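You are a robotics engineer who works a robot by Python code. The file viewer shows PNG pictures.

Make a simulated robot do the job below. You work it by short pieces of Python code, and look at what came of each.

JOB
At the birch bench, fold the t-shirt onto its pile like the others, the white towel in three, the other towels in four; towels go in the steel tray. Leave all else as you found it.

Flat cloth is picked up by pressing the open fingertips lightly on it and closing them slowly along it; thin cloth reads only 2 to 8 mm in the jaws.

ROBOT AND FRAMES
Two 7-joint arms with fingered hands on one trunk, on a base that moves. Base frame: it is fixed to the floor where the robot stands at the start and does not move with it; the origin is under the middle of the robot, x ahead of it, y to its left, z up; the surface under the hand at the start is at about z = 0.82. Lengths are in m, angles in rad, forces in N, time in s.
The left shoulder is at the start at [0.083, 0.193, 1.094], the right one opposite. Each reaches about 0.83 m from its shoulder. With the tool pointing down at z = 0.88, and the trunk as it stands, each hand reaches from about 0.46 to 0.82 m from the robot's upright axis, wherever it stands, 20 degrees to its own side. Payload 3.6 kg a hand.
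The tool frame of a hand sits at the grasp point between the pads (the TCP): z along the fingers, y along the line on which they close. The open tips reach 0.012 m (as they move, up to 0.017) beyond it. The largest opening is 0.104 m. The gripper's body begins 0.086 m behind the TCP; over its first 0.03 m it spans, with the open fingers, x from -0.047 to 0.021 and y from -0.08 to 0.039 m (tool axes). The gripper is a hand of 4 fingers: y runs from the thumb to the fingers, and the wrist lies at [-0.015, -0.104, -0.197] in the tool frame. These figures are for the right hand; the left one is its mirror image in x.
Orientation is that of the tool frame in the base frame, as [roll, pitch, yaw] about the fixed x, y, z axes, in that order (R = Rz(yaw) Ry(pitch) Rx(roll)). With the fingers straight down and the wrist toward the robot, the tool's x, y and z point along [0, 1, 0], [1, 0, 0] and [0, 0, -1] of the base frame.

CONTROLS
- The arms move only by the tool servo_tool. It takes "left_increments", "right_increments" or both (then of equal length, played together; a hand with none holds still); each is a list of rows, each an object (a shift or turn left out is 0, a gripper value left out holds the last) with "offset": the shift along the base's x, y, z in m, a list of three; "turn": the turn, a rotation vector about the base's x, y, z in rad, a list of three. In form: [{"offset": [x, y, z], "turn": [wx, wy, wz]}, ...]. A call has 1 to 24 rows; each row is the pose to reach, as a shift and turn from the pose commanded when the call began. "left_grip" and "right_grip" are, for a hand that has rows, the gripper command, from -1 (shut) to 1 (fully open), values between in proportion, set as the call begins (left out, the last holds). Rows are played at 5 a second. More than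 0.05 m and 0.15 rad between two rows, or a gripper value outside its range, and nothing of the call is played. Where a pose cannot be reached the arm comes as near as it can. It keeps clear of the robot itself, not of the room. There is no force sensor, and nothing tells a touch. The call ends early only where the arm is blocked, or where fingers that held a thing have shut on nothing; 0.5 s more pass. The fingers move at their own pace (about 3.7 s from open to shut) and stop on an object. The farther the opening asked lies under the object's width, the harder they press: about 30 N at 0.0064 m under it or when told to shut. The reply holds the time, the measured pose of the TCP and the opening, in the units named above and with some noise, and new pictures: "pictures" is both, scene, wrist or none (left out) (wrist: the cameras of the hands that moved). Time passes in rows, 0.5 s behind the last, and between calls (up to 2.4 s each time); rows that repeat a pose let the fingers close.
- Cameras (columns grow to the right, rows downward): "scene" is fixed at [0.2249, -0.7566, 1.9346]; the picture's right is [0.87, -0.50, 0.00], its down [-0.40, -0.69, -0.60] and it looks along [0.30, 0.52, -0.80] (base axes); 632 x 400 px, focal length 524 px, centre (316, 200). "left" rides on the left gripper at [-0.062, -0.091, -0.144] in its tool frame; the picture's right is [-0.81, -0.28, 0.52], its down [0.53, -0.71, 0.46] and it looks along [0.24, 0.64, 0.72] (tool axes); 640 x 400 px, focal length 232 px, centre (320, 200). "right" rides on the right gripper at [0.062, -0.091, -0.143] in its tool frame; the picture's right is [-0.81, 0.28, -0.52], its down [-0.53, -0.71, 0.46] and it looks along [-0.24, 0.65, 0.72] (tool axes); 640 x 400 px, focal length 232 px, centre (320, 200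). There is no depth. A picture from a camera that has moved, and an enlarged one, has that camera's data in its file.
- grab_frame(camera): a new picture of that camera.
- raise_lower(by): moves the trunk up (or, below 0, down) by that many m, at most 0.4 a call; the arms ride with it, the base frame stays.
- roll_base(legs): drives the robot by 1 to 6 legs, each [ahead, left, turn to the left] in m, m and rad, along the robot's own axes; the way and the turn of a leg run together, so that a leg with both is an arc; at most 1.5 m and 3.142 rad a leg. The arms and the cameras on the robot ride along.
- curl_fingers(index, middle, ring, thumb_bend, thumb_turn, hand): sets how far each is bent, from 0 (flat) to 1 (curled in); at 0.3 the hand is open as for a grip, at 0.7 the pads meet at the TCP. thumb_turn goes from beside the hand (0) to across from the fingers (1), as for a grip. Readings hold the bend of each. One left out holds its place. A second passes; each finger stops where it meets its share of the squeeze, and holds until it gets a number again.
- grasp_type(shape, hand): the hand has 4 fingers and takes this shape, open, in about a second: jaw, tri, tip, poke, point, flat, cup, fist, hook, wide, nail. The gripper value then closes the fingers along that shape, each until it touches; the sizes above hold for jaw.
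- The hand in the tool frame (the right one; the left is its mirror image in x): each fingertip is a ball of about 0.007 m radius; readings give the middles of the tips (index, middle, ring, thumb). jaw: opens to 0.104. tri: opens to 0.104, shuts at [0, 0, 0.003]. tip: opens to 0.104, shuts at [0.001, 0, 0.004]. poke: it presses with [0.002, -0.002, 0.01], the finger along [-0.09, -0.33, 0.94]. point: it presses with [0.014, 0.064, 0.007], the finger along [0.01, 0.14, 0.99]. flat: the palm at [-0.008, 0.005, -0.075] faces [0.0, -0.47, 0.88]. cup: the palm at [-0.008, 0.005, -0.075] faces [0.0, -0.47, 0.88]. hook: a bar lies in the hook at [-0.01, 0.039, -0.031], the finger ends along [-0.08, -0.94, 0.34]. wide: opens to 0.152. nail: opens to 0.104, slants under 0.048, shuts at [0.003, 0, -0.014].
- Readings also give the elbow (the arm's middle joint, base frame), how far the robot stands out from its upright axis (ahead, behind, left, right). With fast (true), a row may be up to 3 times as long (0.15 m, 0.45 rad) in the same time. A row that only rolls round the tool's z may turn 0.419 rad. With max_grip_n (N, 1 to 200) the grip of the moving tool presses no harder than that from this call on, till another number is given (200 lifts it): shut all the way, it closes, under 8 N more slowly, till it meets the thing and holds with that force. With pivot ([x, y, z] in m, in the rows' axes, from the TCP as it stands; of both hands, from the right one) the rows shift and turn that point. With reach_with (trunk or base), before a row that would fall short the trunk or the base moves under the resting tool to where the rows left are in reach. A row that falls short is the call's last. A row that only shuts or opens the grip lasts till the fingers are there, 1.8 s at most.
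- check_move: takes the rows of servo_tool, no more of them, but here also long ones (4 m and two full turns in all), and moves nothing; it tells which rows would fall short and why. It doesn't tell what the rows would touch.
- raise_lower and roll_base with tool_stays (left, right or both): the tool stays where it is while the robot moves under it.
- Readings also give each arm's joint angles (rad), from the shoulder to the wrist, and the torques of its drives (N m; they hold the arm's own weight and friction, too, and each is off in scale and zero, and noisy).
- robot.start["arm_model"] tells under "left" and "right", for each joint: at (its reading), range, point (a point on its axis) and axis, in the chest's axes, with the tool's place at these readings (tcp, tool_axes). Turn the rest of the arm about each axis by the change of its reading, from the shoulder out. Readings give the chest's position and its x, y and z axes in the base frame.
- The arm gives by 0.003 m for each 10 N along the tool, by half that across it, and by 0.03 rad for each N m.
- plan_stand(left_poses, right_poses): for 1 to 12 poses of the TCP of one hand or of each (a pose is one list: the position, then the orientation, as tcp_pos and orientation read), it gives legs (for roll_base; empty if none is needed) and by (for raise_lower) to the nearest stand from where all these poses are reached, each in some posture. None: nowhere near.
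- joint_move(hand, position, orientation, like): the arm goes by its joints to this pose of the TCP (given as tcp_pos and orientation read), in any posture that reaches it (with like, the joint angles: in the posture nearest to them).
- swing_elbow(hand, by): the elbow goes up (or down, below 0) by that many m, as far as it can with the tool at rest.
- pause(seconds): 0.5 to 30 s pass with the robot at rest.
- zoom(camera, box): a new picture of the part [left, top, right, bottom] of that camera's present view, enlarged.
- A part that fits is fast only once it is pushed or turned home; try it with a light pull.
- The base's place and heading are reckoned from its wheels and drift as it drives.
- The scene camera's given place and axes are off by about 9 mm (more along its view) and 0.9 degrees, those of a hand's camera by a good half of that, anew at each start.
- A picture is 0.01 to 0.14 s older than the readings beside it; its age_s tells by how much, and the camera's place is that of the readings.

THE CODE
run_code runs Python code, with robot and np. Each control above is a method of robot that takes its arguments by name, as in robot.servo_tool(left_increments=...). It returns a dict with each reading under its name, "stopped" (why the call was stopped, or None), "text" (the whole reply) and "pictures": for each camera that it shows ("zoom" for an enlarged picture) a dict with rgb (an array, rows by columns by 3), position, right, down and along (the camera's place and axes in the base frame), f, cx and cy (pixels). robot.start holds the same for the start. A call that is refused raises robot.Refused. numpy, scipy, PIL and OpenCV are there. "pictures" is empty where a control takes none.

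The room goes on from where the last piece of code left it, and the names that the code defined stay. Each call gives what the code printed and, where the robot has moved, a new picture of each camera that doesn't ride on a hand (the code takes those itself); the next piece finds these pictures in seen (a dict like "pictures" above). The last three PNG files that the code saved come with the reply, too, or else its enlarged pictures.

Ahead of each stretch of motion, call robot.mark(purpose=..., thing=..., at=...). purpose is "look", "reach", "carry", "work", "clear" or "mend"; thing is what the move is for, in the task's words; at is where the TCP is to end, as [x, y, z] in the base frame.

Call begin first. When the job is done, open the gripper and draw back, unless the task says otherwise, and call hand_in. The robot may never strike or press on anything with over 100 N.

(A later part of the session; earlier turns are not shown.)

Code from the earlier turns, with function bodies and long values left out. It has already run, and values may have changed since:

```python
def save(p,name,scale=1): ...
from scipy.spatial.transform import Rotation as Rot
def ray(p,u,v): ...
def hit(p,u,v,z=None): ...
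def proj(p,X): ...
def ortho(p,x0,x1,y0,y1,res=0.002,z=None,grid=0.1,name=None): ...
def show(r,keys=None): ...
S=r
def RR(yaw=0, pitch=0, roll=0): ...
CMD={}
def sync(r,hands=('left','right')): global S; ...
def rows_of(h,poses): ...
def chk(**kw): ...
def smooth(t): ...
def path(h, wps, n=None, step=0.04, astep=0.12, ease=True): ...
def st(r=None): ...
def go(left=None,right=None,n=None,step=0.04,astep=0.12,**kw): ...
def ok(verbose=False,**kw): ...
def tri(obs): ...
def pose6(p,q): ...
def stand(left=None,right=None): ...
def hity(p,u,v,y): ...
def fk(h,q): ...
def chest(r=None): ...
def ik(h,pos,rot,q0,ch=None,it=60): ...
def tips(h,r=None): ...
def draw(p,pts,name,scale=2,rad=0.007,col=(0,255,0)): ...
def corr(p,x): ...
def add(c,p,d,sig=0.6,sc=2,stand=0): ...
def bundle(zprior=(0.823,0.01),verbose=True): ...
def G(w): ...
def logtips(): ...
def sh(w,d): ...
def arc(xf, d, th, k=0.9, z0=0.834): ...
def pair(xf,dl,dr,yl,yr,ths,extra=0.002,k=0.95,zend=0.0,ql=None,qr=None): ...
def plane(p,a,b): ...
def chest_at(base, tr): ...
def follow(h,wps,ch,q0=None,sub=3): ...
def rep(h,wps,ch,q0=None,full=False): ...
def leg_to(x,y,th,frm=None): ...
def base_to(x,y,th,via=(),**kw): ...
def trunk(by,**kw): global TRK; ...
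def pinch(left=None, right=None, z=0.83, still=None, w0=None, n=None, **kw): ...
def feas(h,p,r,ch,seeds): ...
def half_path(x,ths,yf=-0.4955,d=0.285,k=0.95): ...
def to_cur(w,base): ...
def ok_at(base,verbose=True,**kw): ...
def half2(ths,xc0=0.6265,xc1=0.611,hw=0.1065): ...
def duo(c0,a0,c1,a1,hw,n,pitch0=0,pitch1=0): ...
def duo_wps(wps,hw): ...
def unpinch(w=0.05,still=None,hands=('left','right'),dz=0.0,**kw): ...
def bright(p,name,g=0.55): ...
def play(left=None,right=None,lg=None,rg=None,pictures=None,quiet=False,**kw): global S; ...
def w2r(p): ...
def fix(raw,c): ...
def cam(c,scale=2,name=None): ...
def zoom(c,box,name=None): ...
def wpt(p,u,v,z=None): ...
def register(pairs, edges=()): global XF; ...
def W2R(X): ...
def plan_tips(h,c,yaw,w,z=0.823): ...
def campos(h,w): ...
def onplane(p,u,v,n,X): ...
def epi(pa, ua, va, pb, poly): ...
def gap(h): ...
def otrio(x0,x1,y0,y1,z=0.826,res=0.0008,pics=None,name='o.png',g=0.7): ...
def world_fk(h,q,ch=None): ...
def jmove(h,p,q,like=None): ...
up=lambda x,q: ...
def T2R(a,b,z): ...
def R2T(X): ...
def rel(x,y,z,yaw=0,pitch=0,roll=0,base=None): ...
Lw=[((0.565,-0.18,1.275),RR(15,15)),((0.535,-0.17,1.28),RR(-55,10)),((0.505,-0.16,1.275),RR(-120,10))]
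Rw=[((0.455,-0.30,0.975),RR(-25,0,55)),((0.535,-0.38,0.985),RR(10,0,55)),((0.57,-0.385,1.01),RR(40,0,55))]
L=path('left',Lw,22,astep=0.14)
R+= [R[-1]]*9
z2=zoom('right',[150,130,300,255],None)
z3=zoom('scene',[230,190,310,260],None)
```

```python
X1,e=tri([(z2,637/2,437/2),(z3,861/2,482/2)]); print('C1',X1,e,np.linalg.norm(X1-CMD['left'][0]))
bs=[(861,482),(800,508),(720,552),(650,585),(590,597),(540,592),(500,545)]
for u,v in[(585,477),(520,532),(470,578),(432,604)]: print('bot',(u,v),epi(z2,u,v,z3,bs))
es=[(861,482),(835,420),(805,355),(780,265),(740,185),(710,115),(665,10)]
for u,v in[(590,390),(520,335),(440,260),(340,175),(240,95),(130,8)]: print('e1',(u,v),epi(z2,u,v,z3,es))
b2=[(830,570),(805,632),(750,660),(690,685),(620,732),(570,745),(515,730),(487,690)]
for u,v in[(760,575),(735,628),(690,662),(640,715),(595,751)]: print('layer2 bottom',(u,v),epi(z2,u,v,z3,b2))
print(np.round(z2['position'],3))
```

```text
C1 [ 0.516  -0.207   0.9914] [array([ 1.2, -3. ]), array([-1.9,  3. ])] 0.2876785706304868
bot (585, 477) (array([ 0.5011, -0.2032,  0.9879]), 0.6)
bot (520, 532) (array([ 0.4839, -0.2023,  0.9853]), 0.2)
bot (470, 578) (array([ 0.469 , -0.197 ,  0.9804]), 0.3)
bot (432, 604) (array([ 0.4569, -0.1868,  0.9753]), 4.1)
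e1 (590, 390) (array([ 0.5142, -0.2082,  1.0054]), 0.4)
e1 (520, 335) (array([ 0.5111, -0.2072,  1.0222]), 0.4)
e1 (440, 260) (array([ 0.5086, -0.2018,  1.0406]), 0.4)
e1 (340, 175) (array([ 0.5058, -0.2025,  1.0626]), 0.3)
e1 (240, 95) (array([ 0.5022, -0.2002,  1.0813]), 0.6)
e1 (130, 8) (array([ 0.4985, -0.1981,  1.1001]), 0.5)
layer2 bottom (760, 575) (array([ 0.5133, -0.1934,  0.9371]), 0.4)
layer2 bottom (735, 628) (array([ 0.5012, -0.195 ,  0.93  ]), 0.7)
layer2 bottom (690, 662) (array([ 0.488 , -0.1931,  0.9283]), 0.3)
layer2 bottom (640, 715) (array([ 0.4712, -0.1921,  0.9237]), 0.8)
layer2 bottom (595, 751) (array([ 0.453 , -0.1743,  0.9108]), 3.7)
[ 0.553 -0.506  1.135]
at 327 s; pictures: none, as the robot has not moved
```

```python
qg=RR(68,0,55)
Rw=[((0.565,-0.29,1.015),RR(58,0,55)),((0.548,-0.228,1.012),qg)]
print(rep('right',Rw+[((0.494,-0.212,1.008),qg)],chest(),full=True))
R=path('right',Rw,6)
if ok(True,right=R):
    r=play(right=R,rg=G(0.022))
    pr=cam('right',0)
    z2=zoom('right',[210,150,380,290],None); bright(z2,'z2.png',0.6)
    z3=zoom('scene',[240,190,335,265],None); bright(z3,'z3.png',0.6)
    print(np.round(tips('right'),4))
```

```text
[ 0.56 -0.29  1.01] 0.000 [ 1.64  0.29 -1.12  0.74  2.19 -1.5  -0.37] [ 0.37 -0.54  1.13]
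    [ 0.55 -0.23  1.01] 0.000 [ 1.7   0.03 -1.15  0.44  2.18 -1.63 -0.52] [ 0.39 -0.46  1.15]
    [ 0.49 -0.21  1.01] 0.000 [ 1.57  0.25 -1.16  1.04  2.16 -1.4  -0.26] [ 0.37 -0.53  1.11]
ok ok ok
left [0.5048, -0.1598, 1.2752] err mm [-0.2  0.2  0.2] ang 0.003 w 0.0 elbow [0.363, 0.063, 1.306]
right [0.5475, -0.2275, 1.0118] err mm [-0.5  0.5 -0.2] ang 0.003 w 0.022 elbow [0.387, -0.462, 1.145]
t 328.8 base [0.031, -0.2733, -0.032] chest [0.0721, -0.2726, 1.23]
[[ 0.5478 -0.2089  1.0148]
 [ 0.5578 -0.2126  1.0018]
 [ 0.5691 -0.2161  0.9898]
 [ 0.5381 -0.244   1.0104]]
at 330 s; pictures: scene, z2.png, z3.png
```

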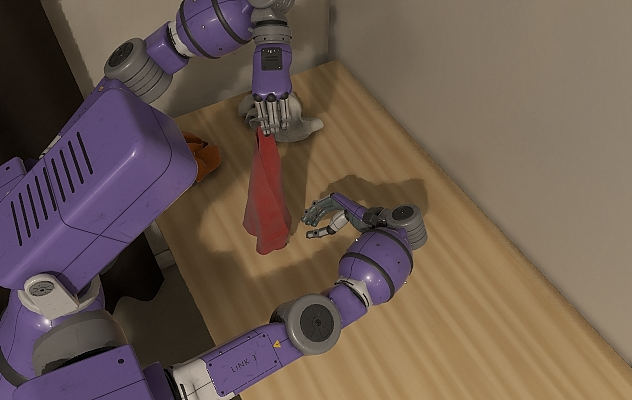

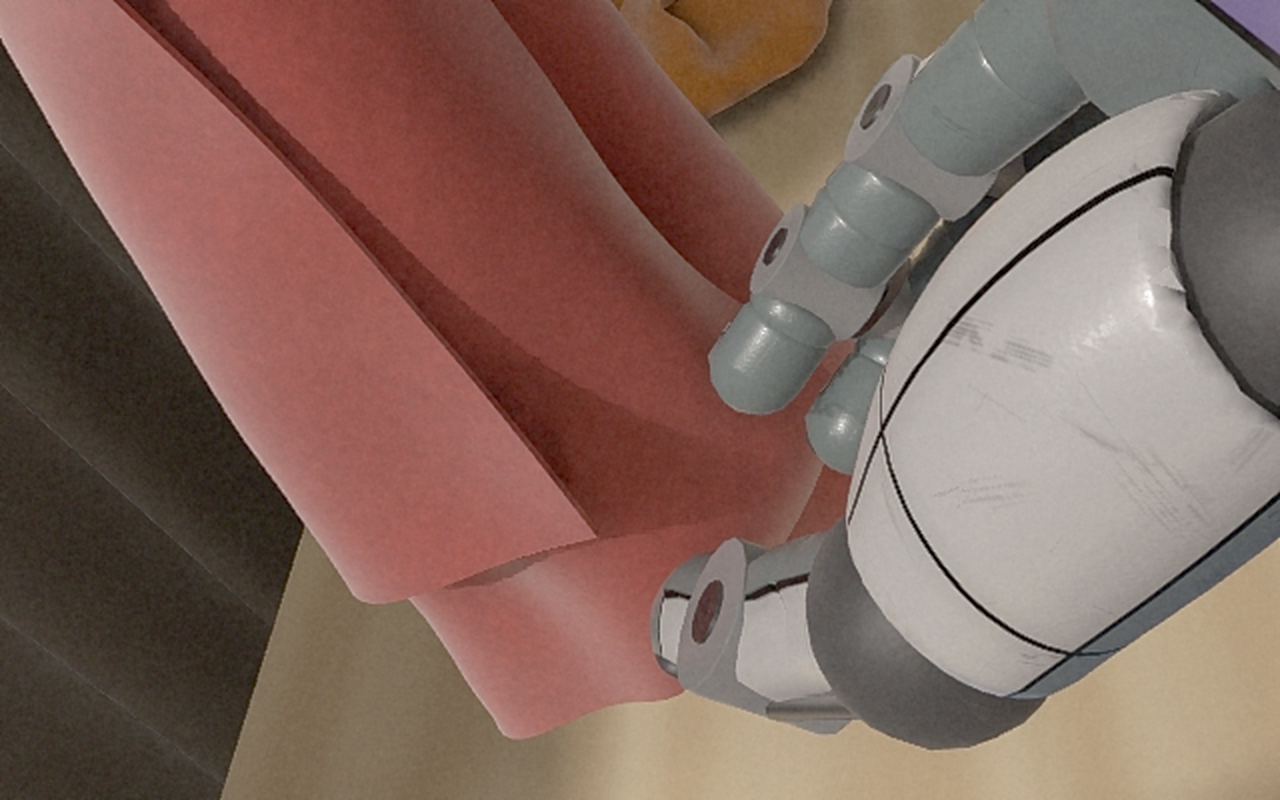

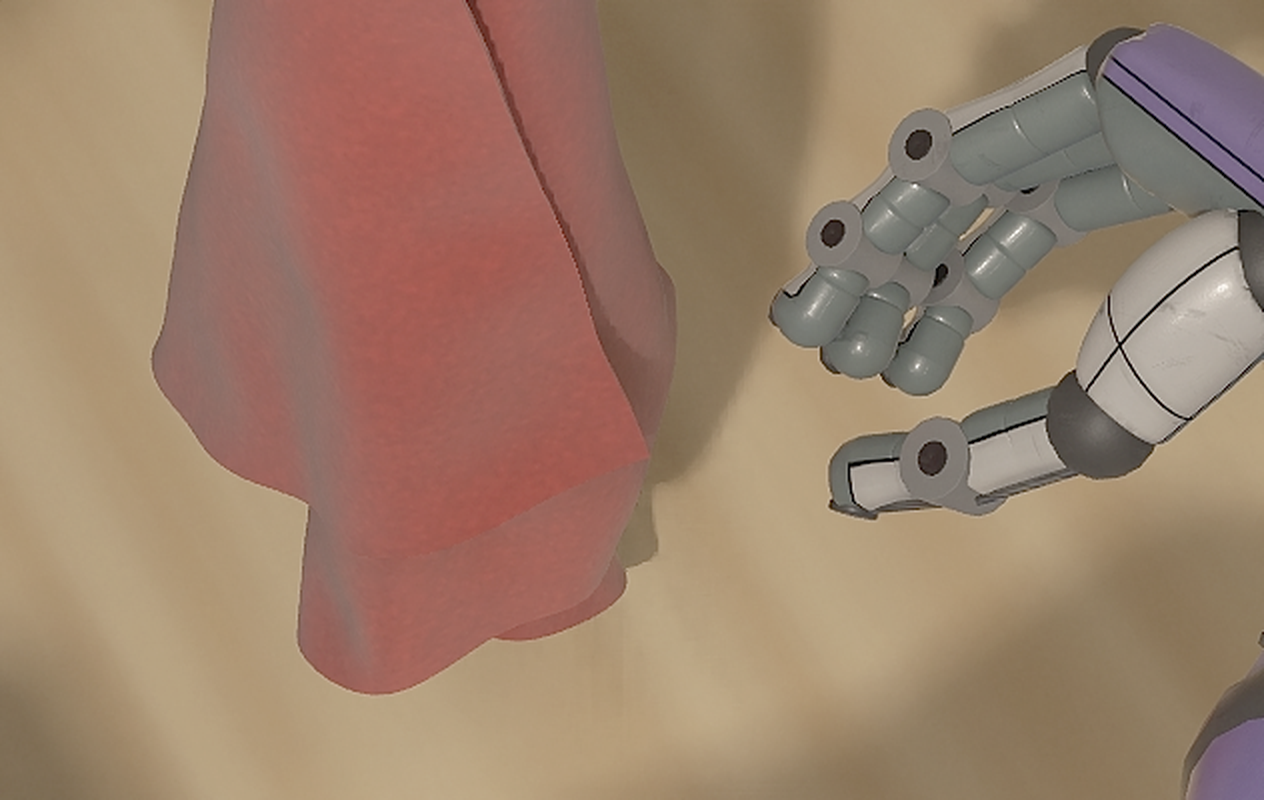

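```python
X1,e=tri([(z2,596/2,537/2),(z3,648/2,458/2)]); print('C1',X1,e)
print(np.round(proj(z3,tips('right'))[0]*2))
es=[(648,458),(625,400),(598,335),(575,255),(540,175),(510,105),(470,5)]
for u,v in[(550,480),(490,400),(420,315),(330,205)]: print('e1',(u,v),epi(z2,u,v,z3,es))
bs=[(648,458),(590,480),(520,517),(460,545),(400,560),(350,555)]
for u,v in[(540,552),(490,570),(440,589),(380,602)]: print('bot',(u,v),epi(z2,u,v,z3,bs))
```

```text
C1 [ 0.5137 -0.2082  0.9928] [array([ 0.1, -2. ]), array([0.2, 1.5])]
[[793. 329.]
 [845. 357.]
 [901. 379.]
 [842. 486.]]
e1 (550, 480) (array([ 0.512 , -0.2064,  1.005 ]), 0.3)
e1 (490, 400) (array([ 0.5101, -0.2024,  1.0204]), 0.5)
e1 (420, 315) (array([ 0.5079, -0.1995,  1.0368]), 0.2)
e1 (330, 205) (array([ 0.5062, -0.1972,  1.0568]), 0.7)
bot (540, 552) (array([ 0.5001, -0.2023,  0.9863]), 0.3)
bot (490, 570) (array([ 0.4906, -0.2021,  0.9857]), 0.3)
bot (440, 589) (array([ 0.4621, -0.178 ,  0.959 ]), 0.2)
bot (380, 602) (array([ 0.4632, -0.1939,  0.9777]), 0.6)
at 330 s; pictures: none, as the robot has not moved
```

```python
Rw=[((0.527,-0.2135,1.009),RR(70,0,55)),((0.495,-0.2105,1.008),RR(72,0,55))]
R=path('right',Rw,5)
if ok(True,right=R):
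    r=play(right=R)
    z2=zoom('right',[210,150,380,290],None); bright(z2,'z2.png',0.6)
    z3=zoom('scene',[230,190,325,265],None); bright(z3,'z3.png',0.6)
```

```text
left [0.5046, -0.1604, 1.2753] err mm [-0.4 -0.4  0.3] ang 0.003 w 0.0 elbow [0.363, 0.063, 1.306]
right [0.4946, -0.2108, 1.0077] err mm [-0.4 -0.3 -0.3] ang 0.003 w 0.022 elbow [0.375, -0.51, 1.115]
t 331.2 base [0.031, -0.2733, -0.032] chest [0.0719, -0.2731, 1.2302]
at 332 s; pictures: scene, z2.png, z3.png
```

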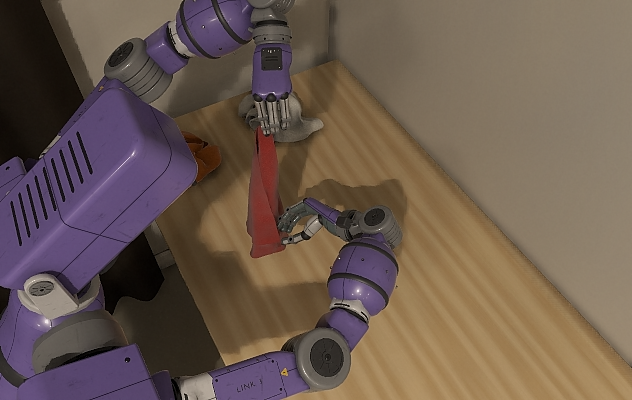

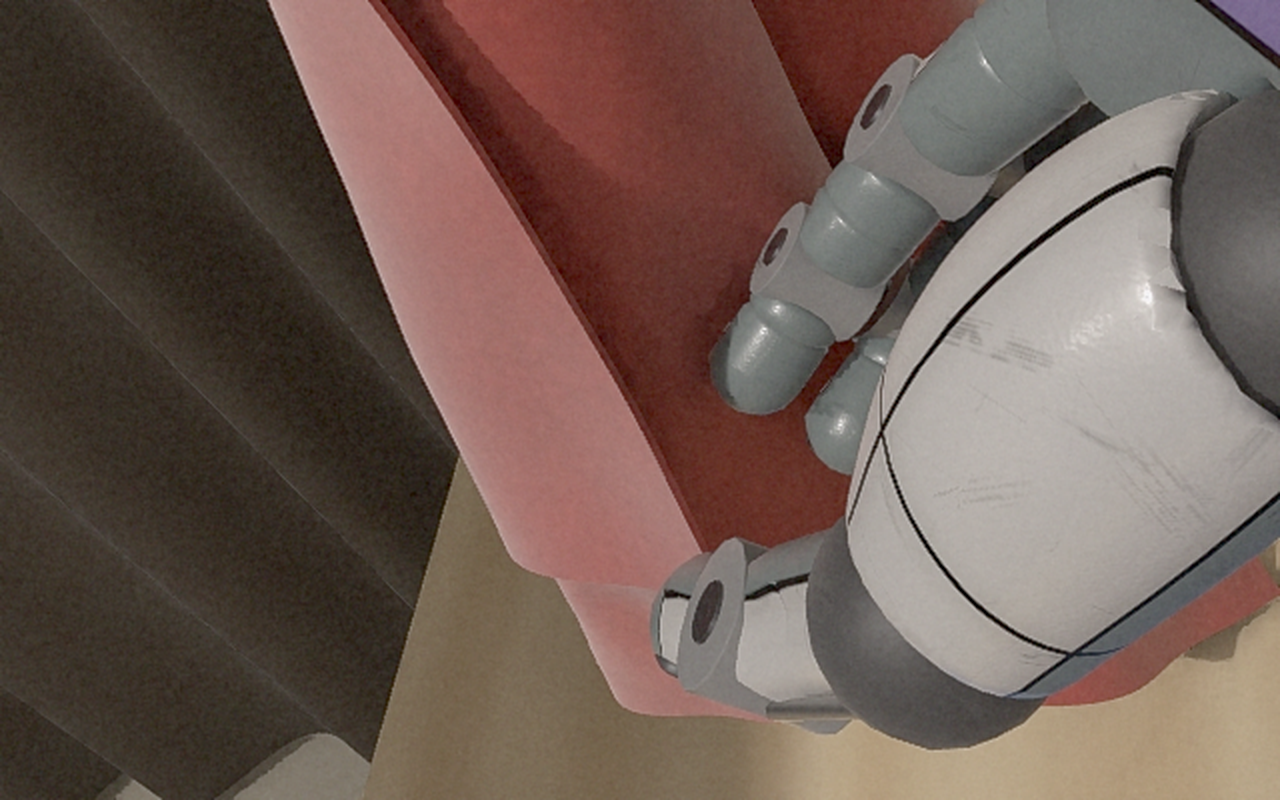

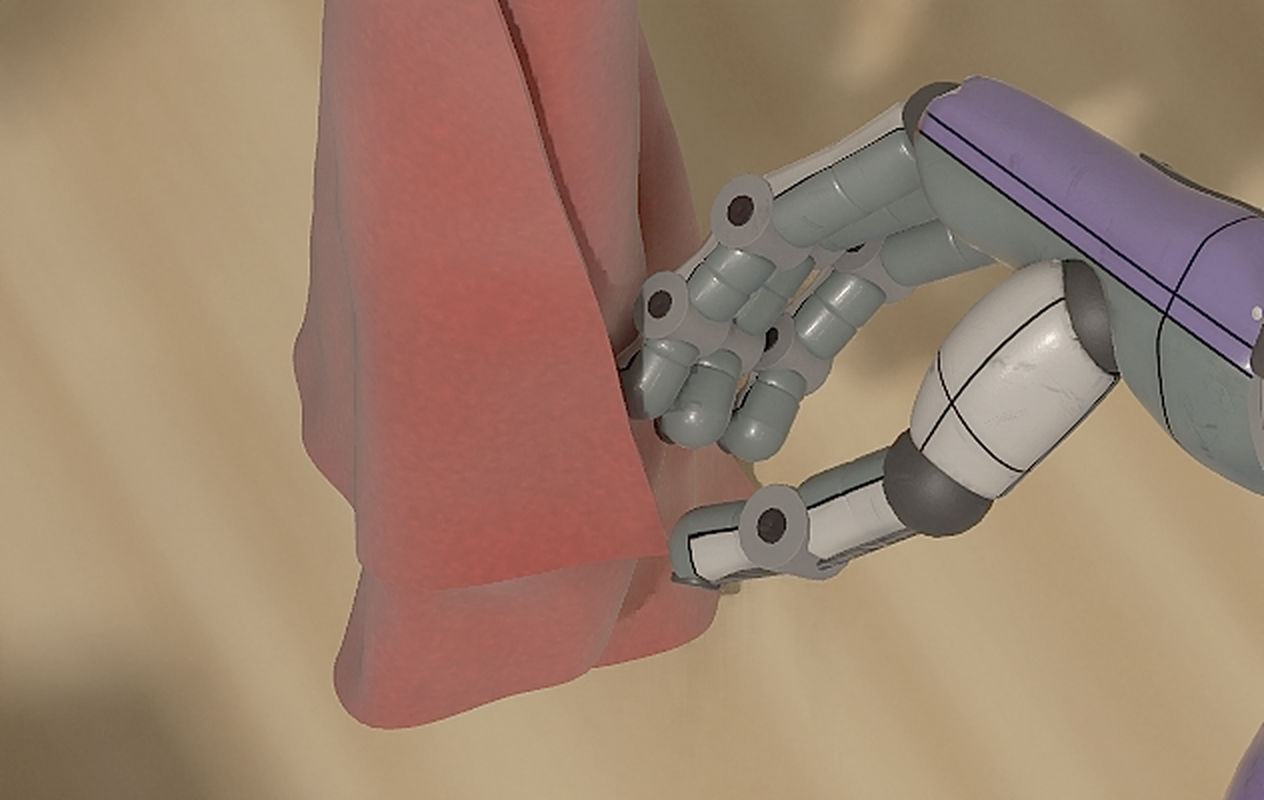

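```python
es=[(669,553),(650,490),(620,375),(602,310),(580,250),(540,130),(500,5)]
for u,v in[(702,552),(670,485),(640,420),(600,340),(560,270),(470,130)]: print('e1',(u,v),epi(z2,u,v,z3,es))
bs=[(669,553),(620,559),(560,570),(500,583),(440,591),(390,588),(360,562)]
for u,v in[(650,588),(600,582),(555,578),(520,562)]: print('bot',(u,v),epi(z2,u,v,z3,bs))
print(np.round(tips('right'),4))
```

```text
e1 (702, 552) (array([ 0.4865, -0.2177,  1.0071]), 0.5)
e1 (670, 485) (array([ 0.4864, -0.2144,  1.0172]), 1.1)
e1 (640, 420) (array([ 0.4864, -0.2112,  1.0263]), 0.5)
e1 (600, 340) (array([ 0.4864, -0.2081,  1.0379]), 1.0)
e1 (560, 270) (array([ 0.4858, -0.2056,  1.0476]), 0.8)
e1 (470, 130) (array([ 0.4845, -0.2024,  1.067 ]), 0.2)
bot (650, 588) (array([ 0.4535, -0.1818,  0.958 ]), 0.2)
bot (600, 582) (array([ 0.4484, -0.1849,  0.9668]), 0.1)
bot (555, 578) (array([ 0.4446, -0.1888,  0.9752]), 0.3)
bot (520, 562) (array([ 0.4395, -0.1864,  0.9785]), 0.5)
[[ 0.4936 -0.1923  1.0106]
 [ 0.5038 -0.1952  0.9977]
 [ 0.5154 -0.198   0.9858]
 [ 0.4864 -0.2279  1.0064]]
at 332 s; pictures: none, as the robot has not moved
```

```python
R=path('right',[((0.475,-0.2185,1.013),RR(64,0,55))],4)
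if ok(True,right=R):
    r=play(right=R)
    z2=zoom('right',[210,150,380,290],None); bright(z2,'z2.png',0.6)
    z3=zoom('scene',[225,190,320,265],None); bright(z3,'z3.png',0.6)
```

```text
left [0.5047, -0.1602, 1.2752] err mm [-0.3 -0.2  0.2] ang 0.003 w 0.0 elbow [0.363, 0.063, 1.306]
right [0.475, -0.2185, 1.013] err mm [0. 0. 0.] ang 0.008 w 0.022 elbow [0.354, -0.566, 1.099]
t 334.3 base [0.031, -0.2733, -0.032] chest [0.072, -0.2729, 1.2302]
at 335 s; pictures: scene, z2.png, z3.png
```

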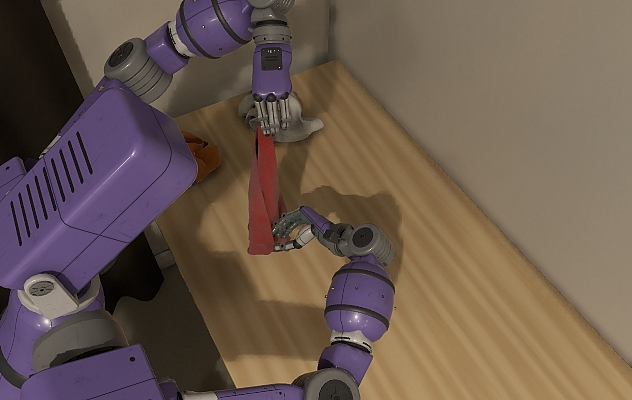

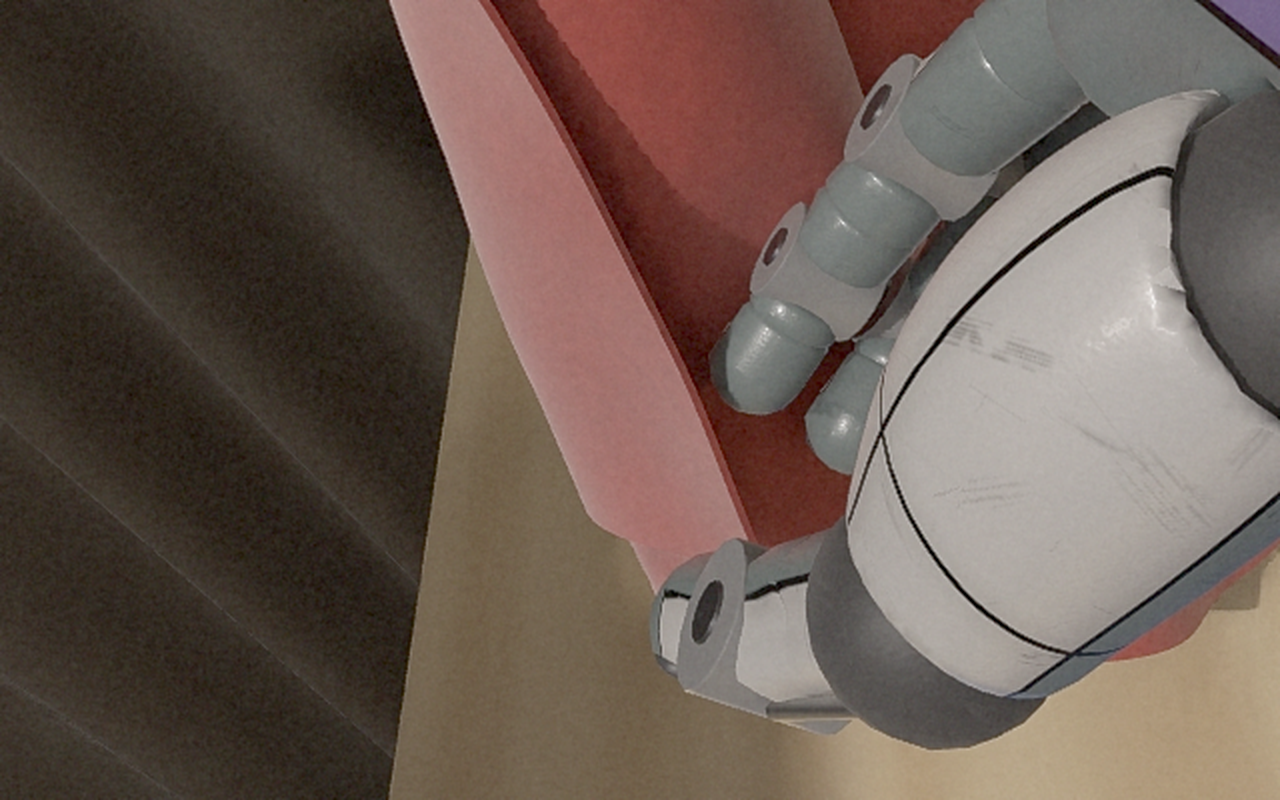

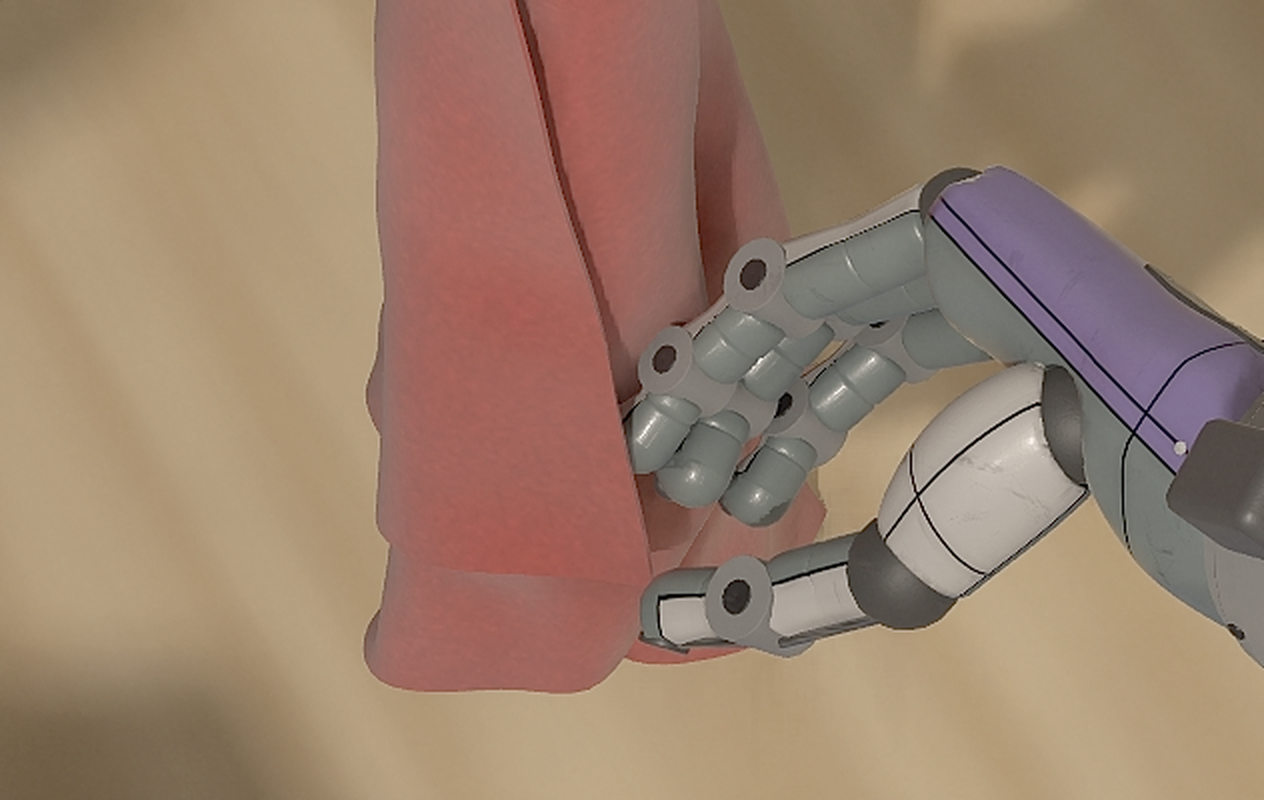

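```python
print(np.round(tips('right'),4))
q=RR(38,0,55)
Tn=np.array([0.478,-0.209,1.016])-q.apply([0.006,0.0255,0.003])
R=path('right',[(Tn,q)],5); R+=[R[-1]]
if ok(True,right=R):
    r=play(right=R,rg=G(0.036))
    z2=zoom('right',[210,150,380,290],None); bright(z2,'z2.png',0.6)
    z3=zoom('scene',[225,190,320,265],None); bright(z3,'z3.png',0.6)
    print(np.round(tips('right'),4))
```

```text
[[ 0.4767 -0.2     1.0159]
 [ 0.4864 -0.2044  1.003 ]
 [ 0.4974 -0.2088  0.991 ]
 [ 0.4644 -0.2342  1.0117]]
left [0.5045, -0.1604, 1.2753] err mm [-0.5 -0.4  0.3] ang 0.003 w 0.0 elbow [0.363, 0.063, 1.306]
right [0.4609, -0.2293, 1.0133] err mm [-0.6  0.   0.5] ang 0.006 w 0.0348 elbow [0.302, -0.653, 1.099]
t 336.2 base [0.031, -0.2733, -0.032] chest [0.0718, -0.2731, 1.2301]
[[ 0.4764 -0.2088  1.0153]
 [ 0.4819 -0.2158  1.0021]
 [ 0.4898 -0.2259  0.9914]
 [ 0.4391 -0.2436  1.0103]]
at 337 s; pictures: scene, z2.png, z3.png
```

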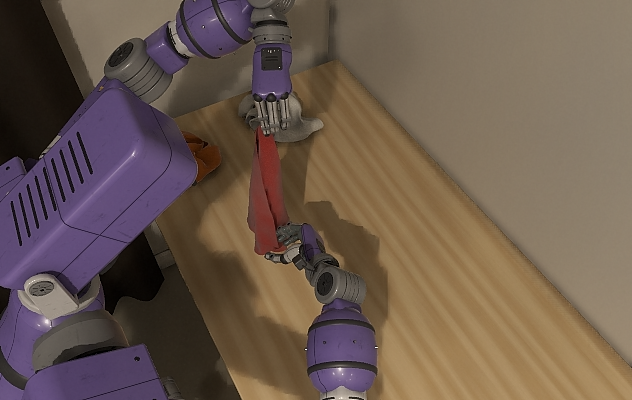

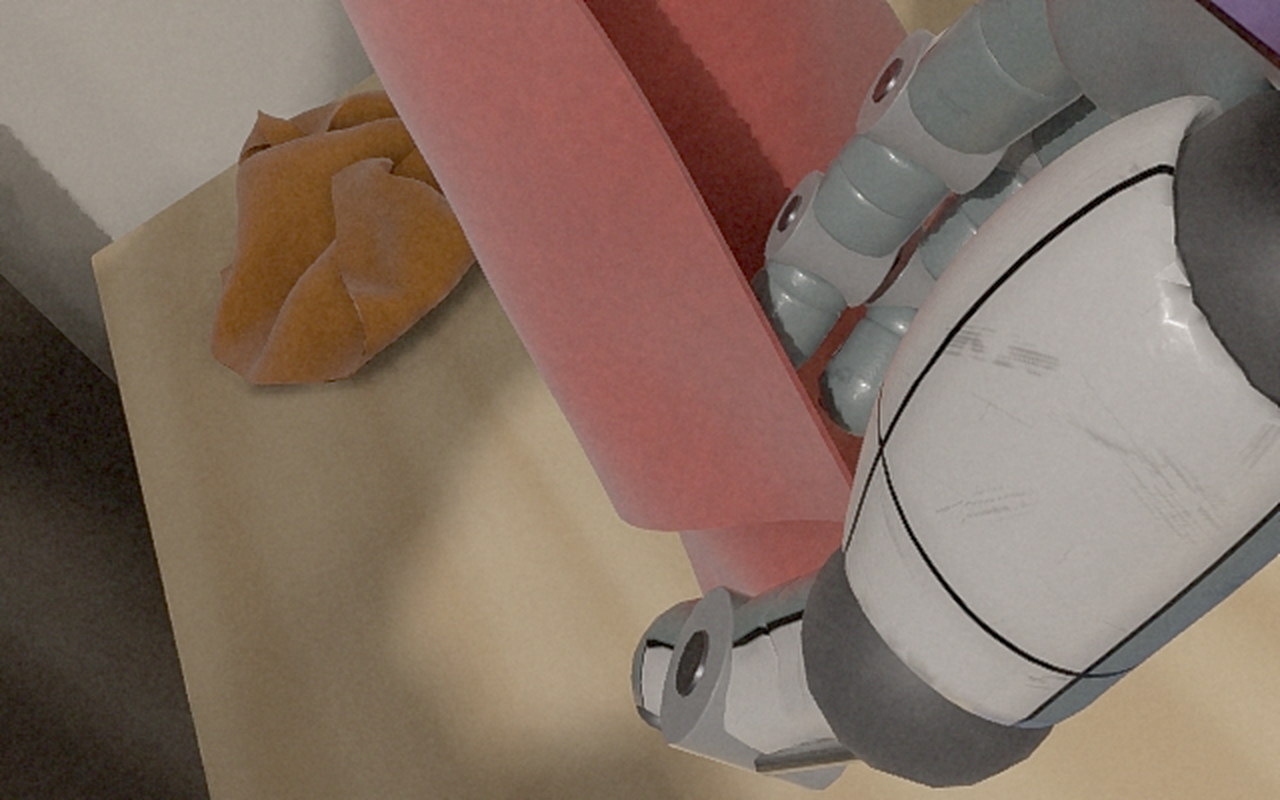

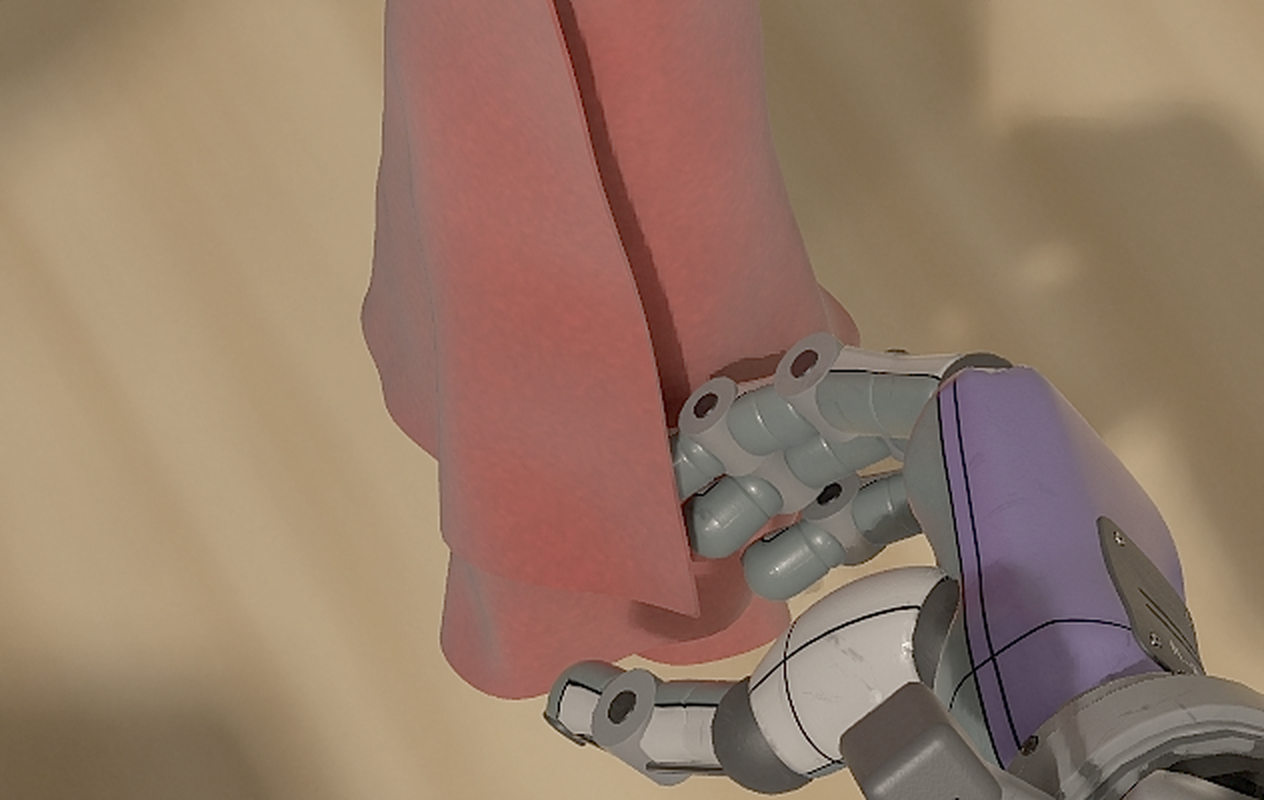

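```python
es=[(697,613),(690,540),(678,490),(660,390),(640,295),(605,195),(555,5)]
p,q=CMD['right']
for u,v in[(850,492),(800,385),(760,305),(700,195),(640,90)]:
    X,e=epi(z2,u,v,z3,es); print('e1',X,e,np.round(q.inv().apply(X-p),3))
bs=[(697,613),(640,597),(580,588),(520,580),(470,567),(443,540)]
for u,v in[(840,520),(780,520),(720,526),(670,531),(625,520)]:
    X,e=epi(z2,u,v,z3,bs); print('bot',X,e,np.round(q.inv().apply(X-p),3))
print(S['right_fingertips'])
```

```text
e1 [ 0.4675 -0.2429  1.0177] 12.7 [-0.004 -0.004 -0.015]
e1 [ 0.4669 -0.2486  1.0423] 0.1 [ 0.014 -0.008 -0.032]
e1 [ 0.4681 -0.2457  1.052 ] 0.1 [ 0.022 -0.005 -0.036]
e1 [ 0.4704 -0.2371  1.0617] 0.2 [ 0.033  0.002 -0.038]
e1 [ 0.471  -0.2339  1.0741] 0.4 [ 0.045  0.005 -0.043]
bot [ 0.4732 -0.2061  0.9723] 0.2 [-0.027  0.024  0.032]
bot [ 0.4648 -0.2057  0.9813] 0.2 [-0.016  0.017  0.032]
bot [ 0.4568 -0.2017  0.9847] 0.1 [-0.009  0.013  0.036]
bot [ 0.4503 -0.1969  0.9861] 0.2 [-0.003  0.011  0.042]
bot [ 0.4454 -0.205   1.0018] 0.3 [0.008 0.002 0.03 ]
[[0.0055, 0.0248, 0.0043], [-0.0104, 0.0249, 0.0046], [-0.0265, 0.025, 0.0003], [-0.0013, -0.026, 0.0035]]
at 337 s; pictures: none, as the robot has not moved
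```

```python
def at_dist(pic,u,v,O,dist):
    o,d=ray(pic,u/2,v/2); ts=np.arange(0.05,1.5,0.0002); X=o+ts[:,None]*d; D=np.linalg.norm(X-O,axis=1); m=X[:,2]<O[2]-0.1
    i=np.argmin(np.abs(D-dist)+~m*9); return X[i]
for dd in(0.284,0.287):
    X=at_dist(z3,697,613,CMD['left'][0],dd); print(np.round(X,4),np.round(q.inv().apply(X-p),4),np.round(proj(z2,X)[0]*2))
for (u,v),dd in[((520,580),0.291),((580,588),0.289),((678,490),0.262)]:
    X=at_dist(z3,u,v,CMD['left'][0],dd); print(np.round(X,4),np.round(q.inv().apply(X-p),4),np.round(proj(z2,X)[0]*2))
print(np.round(proj(z3,tips('right'))[0]*2),np.round(proj(z2,tips('right'))[0]*2))
```

```text
[ 0.4741 -0.2335  1.0025] [-0.0148  0.0073 -0.0031] [884. 493.]
[ 0.4751 -0.2313  0.9986] [-0.0173  0.0095  0.0001] [889. 496.]
[ 0.4505 -0.2024  0.9923] [-0.0007  0.0079  0.0347] [671. 526.]
[ 0.4593 -0.2115  0.9943] [-0.0063  0.0092  0.0232] [741. 513.]
[ 0.48   -0.2171  1.0205] [ 0.0053  0.0221 -0.0059] [805. 325.]
[[643. 483.]
 [688. 532.]
 [750. 580.]
 [562. 710.]] [[767. 341.]
 [854. 398.]
 [958. 443.]
 [694. 683.]]
at 337 s; pictures: none, as the robot has not moved
```

```python
p,q=CMD['right']; yv=q.apply([0,1,0]); av=np.array([-yv[1],yv[0],0])
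R=[(p+av*min(0.012,0.004*(k+1))+[0,0,min(0.003,0.001*(k+1))]+yv*(min(0.010,max(0,0.0028*(k-2)))),q) for k in range(10)]
r=play(right=R,rg=-1,max_grip_n=15)
print(gap('left'),gap('right'))
z2=zoom('right',[210,150,380,290],None); bright(z2,'z2.png',0.6)
z3=zoom('scene',[225,190,320,265],None); bright(z3,'z3.png',0.6)
```

```text
left [0.5048, -0.1603, 1.2752] err mm [-0.2 -0.3  0.2] ang 0.004 w 0.0 elbow [0.363, 0.063, 1.306]
right [0.4615, -0.2139, 1.0157] err mm [-0.5 -0.2 -0.1] ang 0.005 w 0.0 elbow [0.312, -0.644, 1.102]
t 341.8 base [0.031, -0.2733, -0.032] chest [0.0721, -0.2729, 1.23]
[0.0142 0.0103 0.0129 0.0062] [0.0123 0.0148 0.0104 0.0096]
at 343 s; pictures: scene, z2.png, z3.png
```

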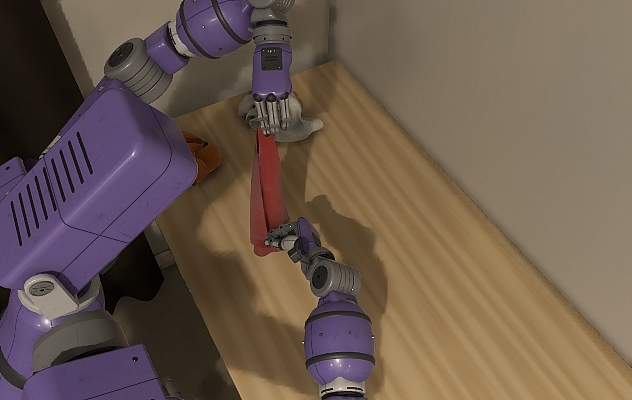

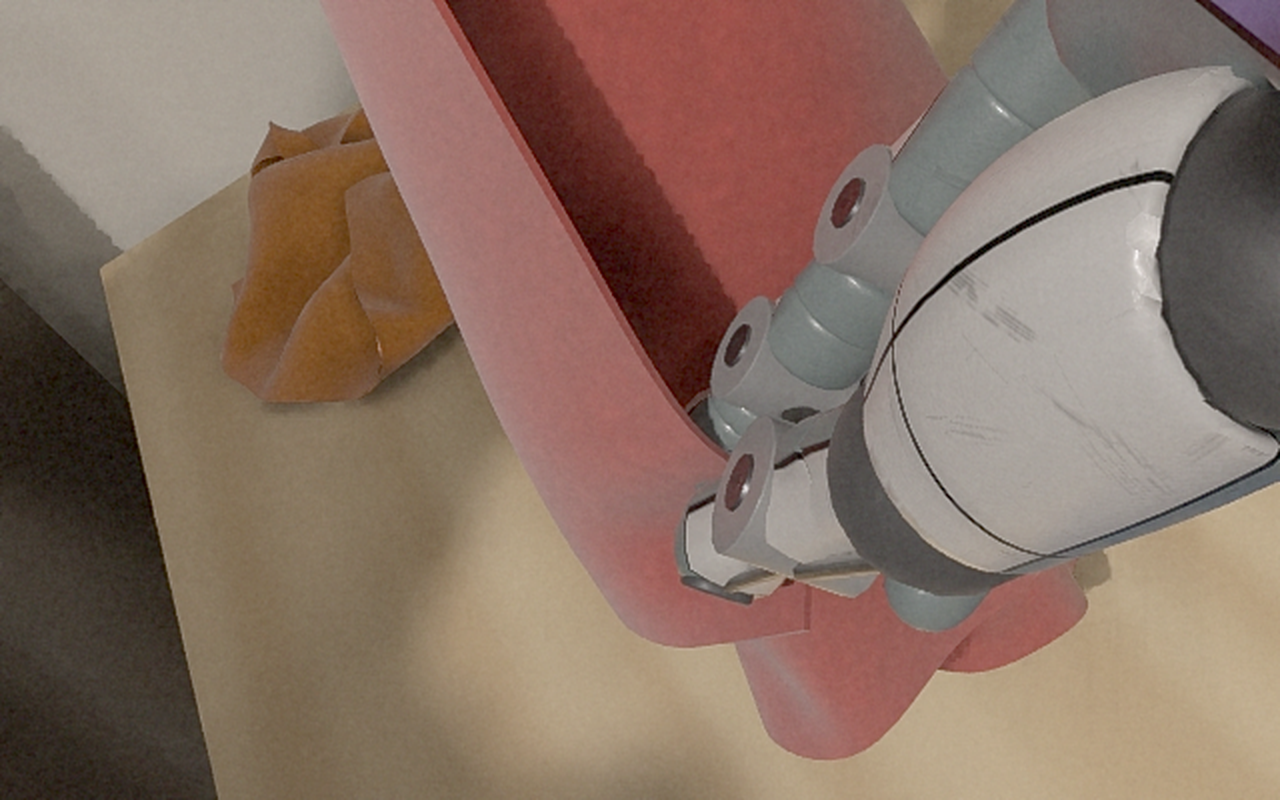

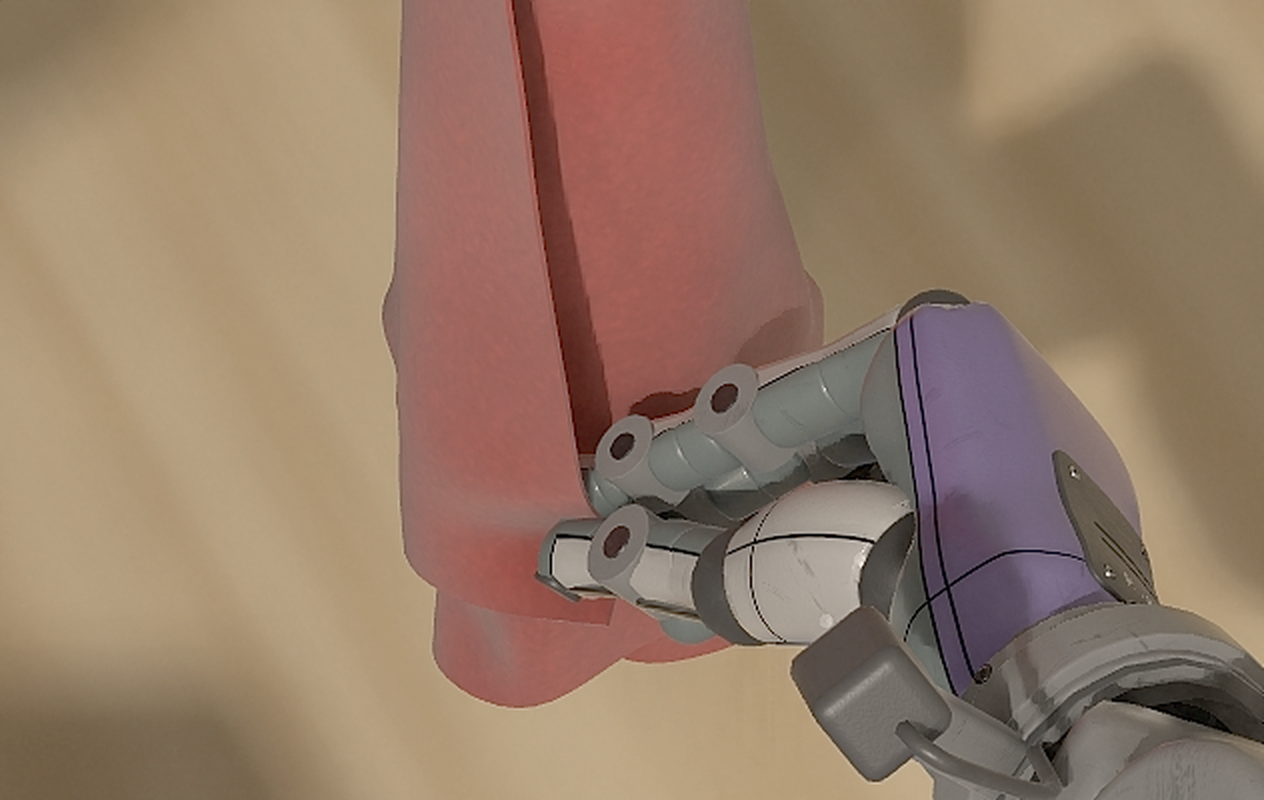

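```python
def slerp(a,b,t): return Rot.from_rotvec((b*a.inv()).as_rotvec()*t)*a
def spread(hold,pH1,qH1,qM1,dist,n,dip=0.012):
    mv='right' if hold=='left' else 'left'
    pH0,qH0=CMD[hold]; pM0,qM0=CMD[mv]; v0=pM0-pH0; r0=np.linalg.norm(v0)
    th=S['robot x, y, heading'][2]; v1=np.array([-np.sin(th),np.cos(th),0])*(1 if mv=='left' else -1)
    ang=np.arccos(v0@v1/r0); out={hold:[],mv:[]}
    for k in range(1,n+1):
        t=k/n; v=(np.sin((1-t)*ang)*v0/r0+np.sin(t*ang)*v1)/np.sin(ang)
        ph=pH0*(1-t)+np.array(pH1)*t
        out[hold].append((ph,slerp(qH0,qH1,t))); out[mv].append((ph+v*(r0*(1-t)+dist*t-dip*np.sin(np.pi*t)),slerp(qM0,qM1,t)))
    return out
HD=np.degrees(S['robot x, y, heading'][2])
W=spread('left',(0.64,-0.155,1.205),RR(HD,10,-20),RR(HD,10,0),0.262,17,dip=0.018)
if ok(True,**W):
    robot.mark(purpose='work',thing='red towel',at=[0.635,-0.29,1.205])
    r=play(**W)
    print(gap('left'),gap('right'),S['right_joint angles'],S['left_joint angles'])
    pl=cam('left',0); pr=cam('right',0); bright(pl,'left.png',0.7); bright(pr,'right.png',0.7)
    z3=zoom('scene',[260,90,470,300],None); bright(z3,'z3.png',0.7)
```

```text
left [0.64, -0.1549, 1.2055] err mm [0.  0.1 0.5] ang 0.006 w 0.0 elbow [0.307, 0.132, 1.317]
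right [0.6309, -0.4172, 1.2056] err mm [-0.7 -0.3  0.6] ang 0.003 w 0.0 elbow [0.331, -0.648, 1.286]
t 347.1 base [0.031, -0.2733, -0.032] chest [0.0714, -0.273, 1.232]
[0.0142 0.0112 0.0129 0.007 ] [0.0119 0.0133 0.0104 0.0057] [2.182, 0.674, -1.358, 1.695, 1.086, -1.449, 0.997] [2.419, 0.873, -1.735, 1.724, 1.412, -0.948, 1.068]
at 349 s; pictures: scene, left.png, right.png, z3.png
```

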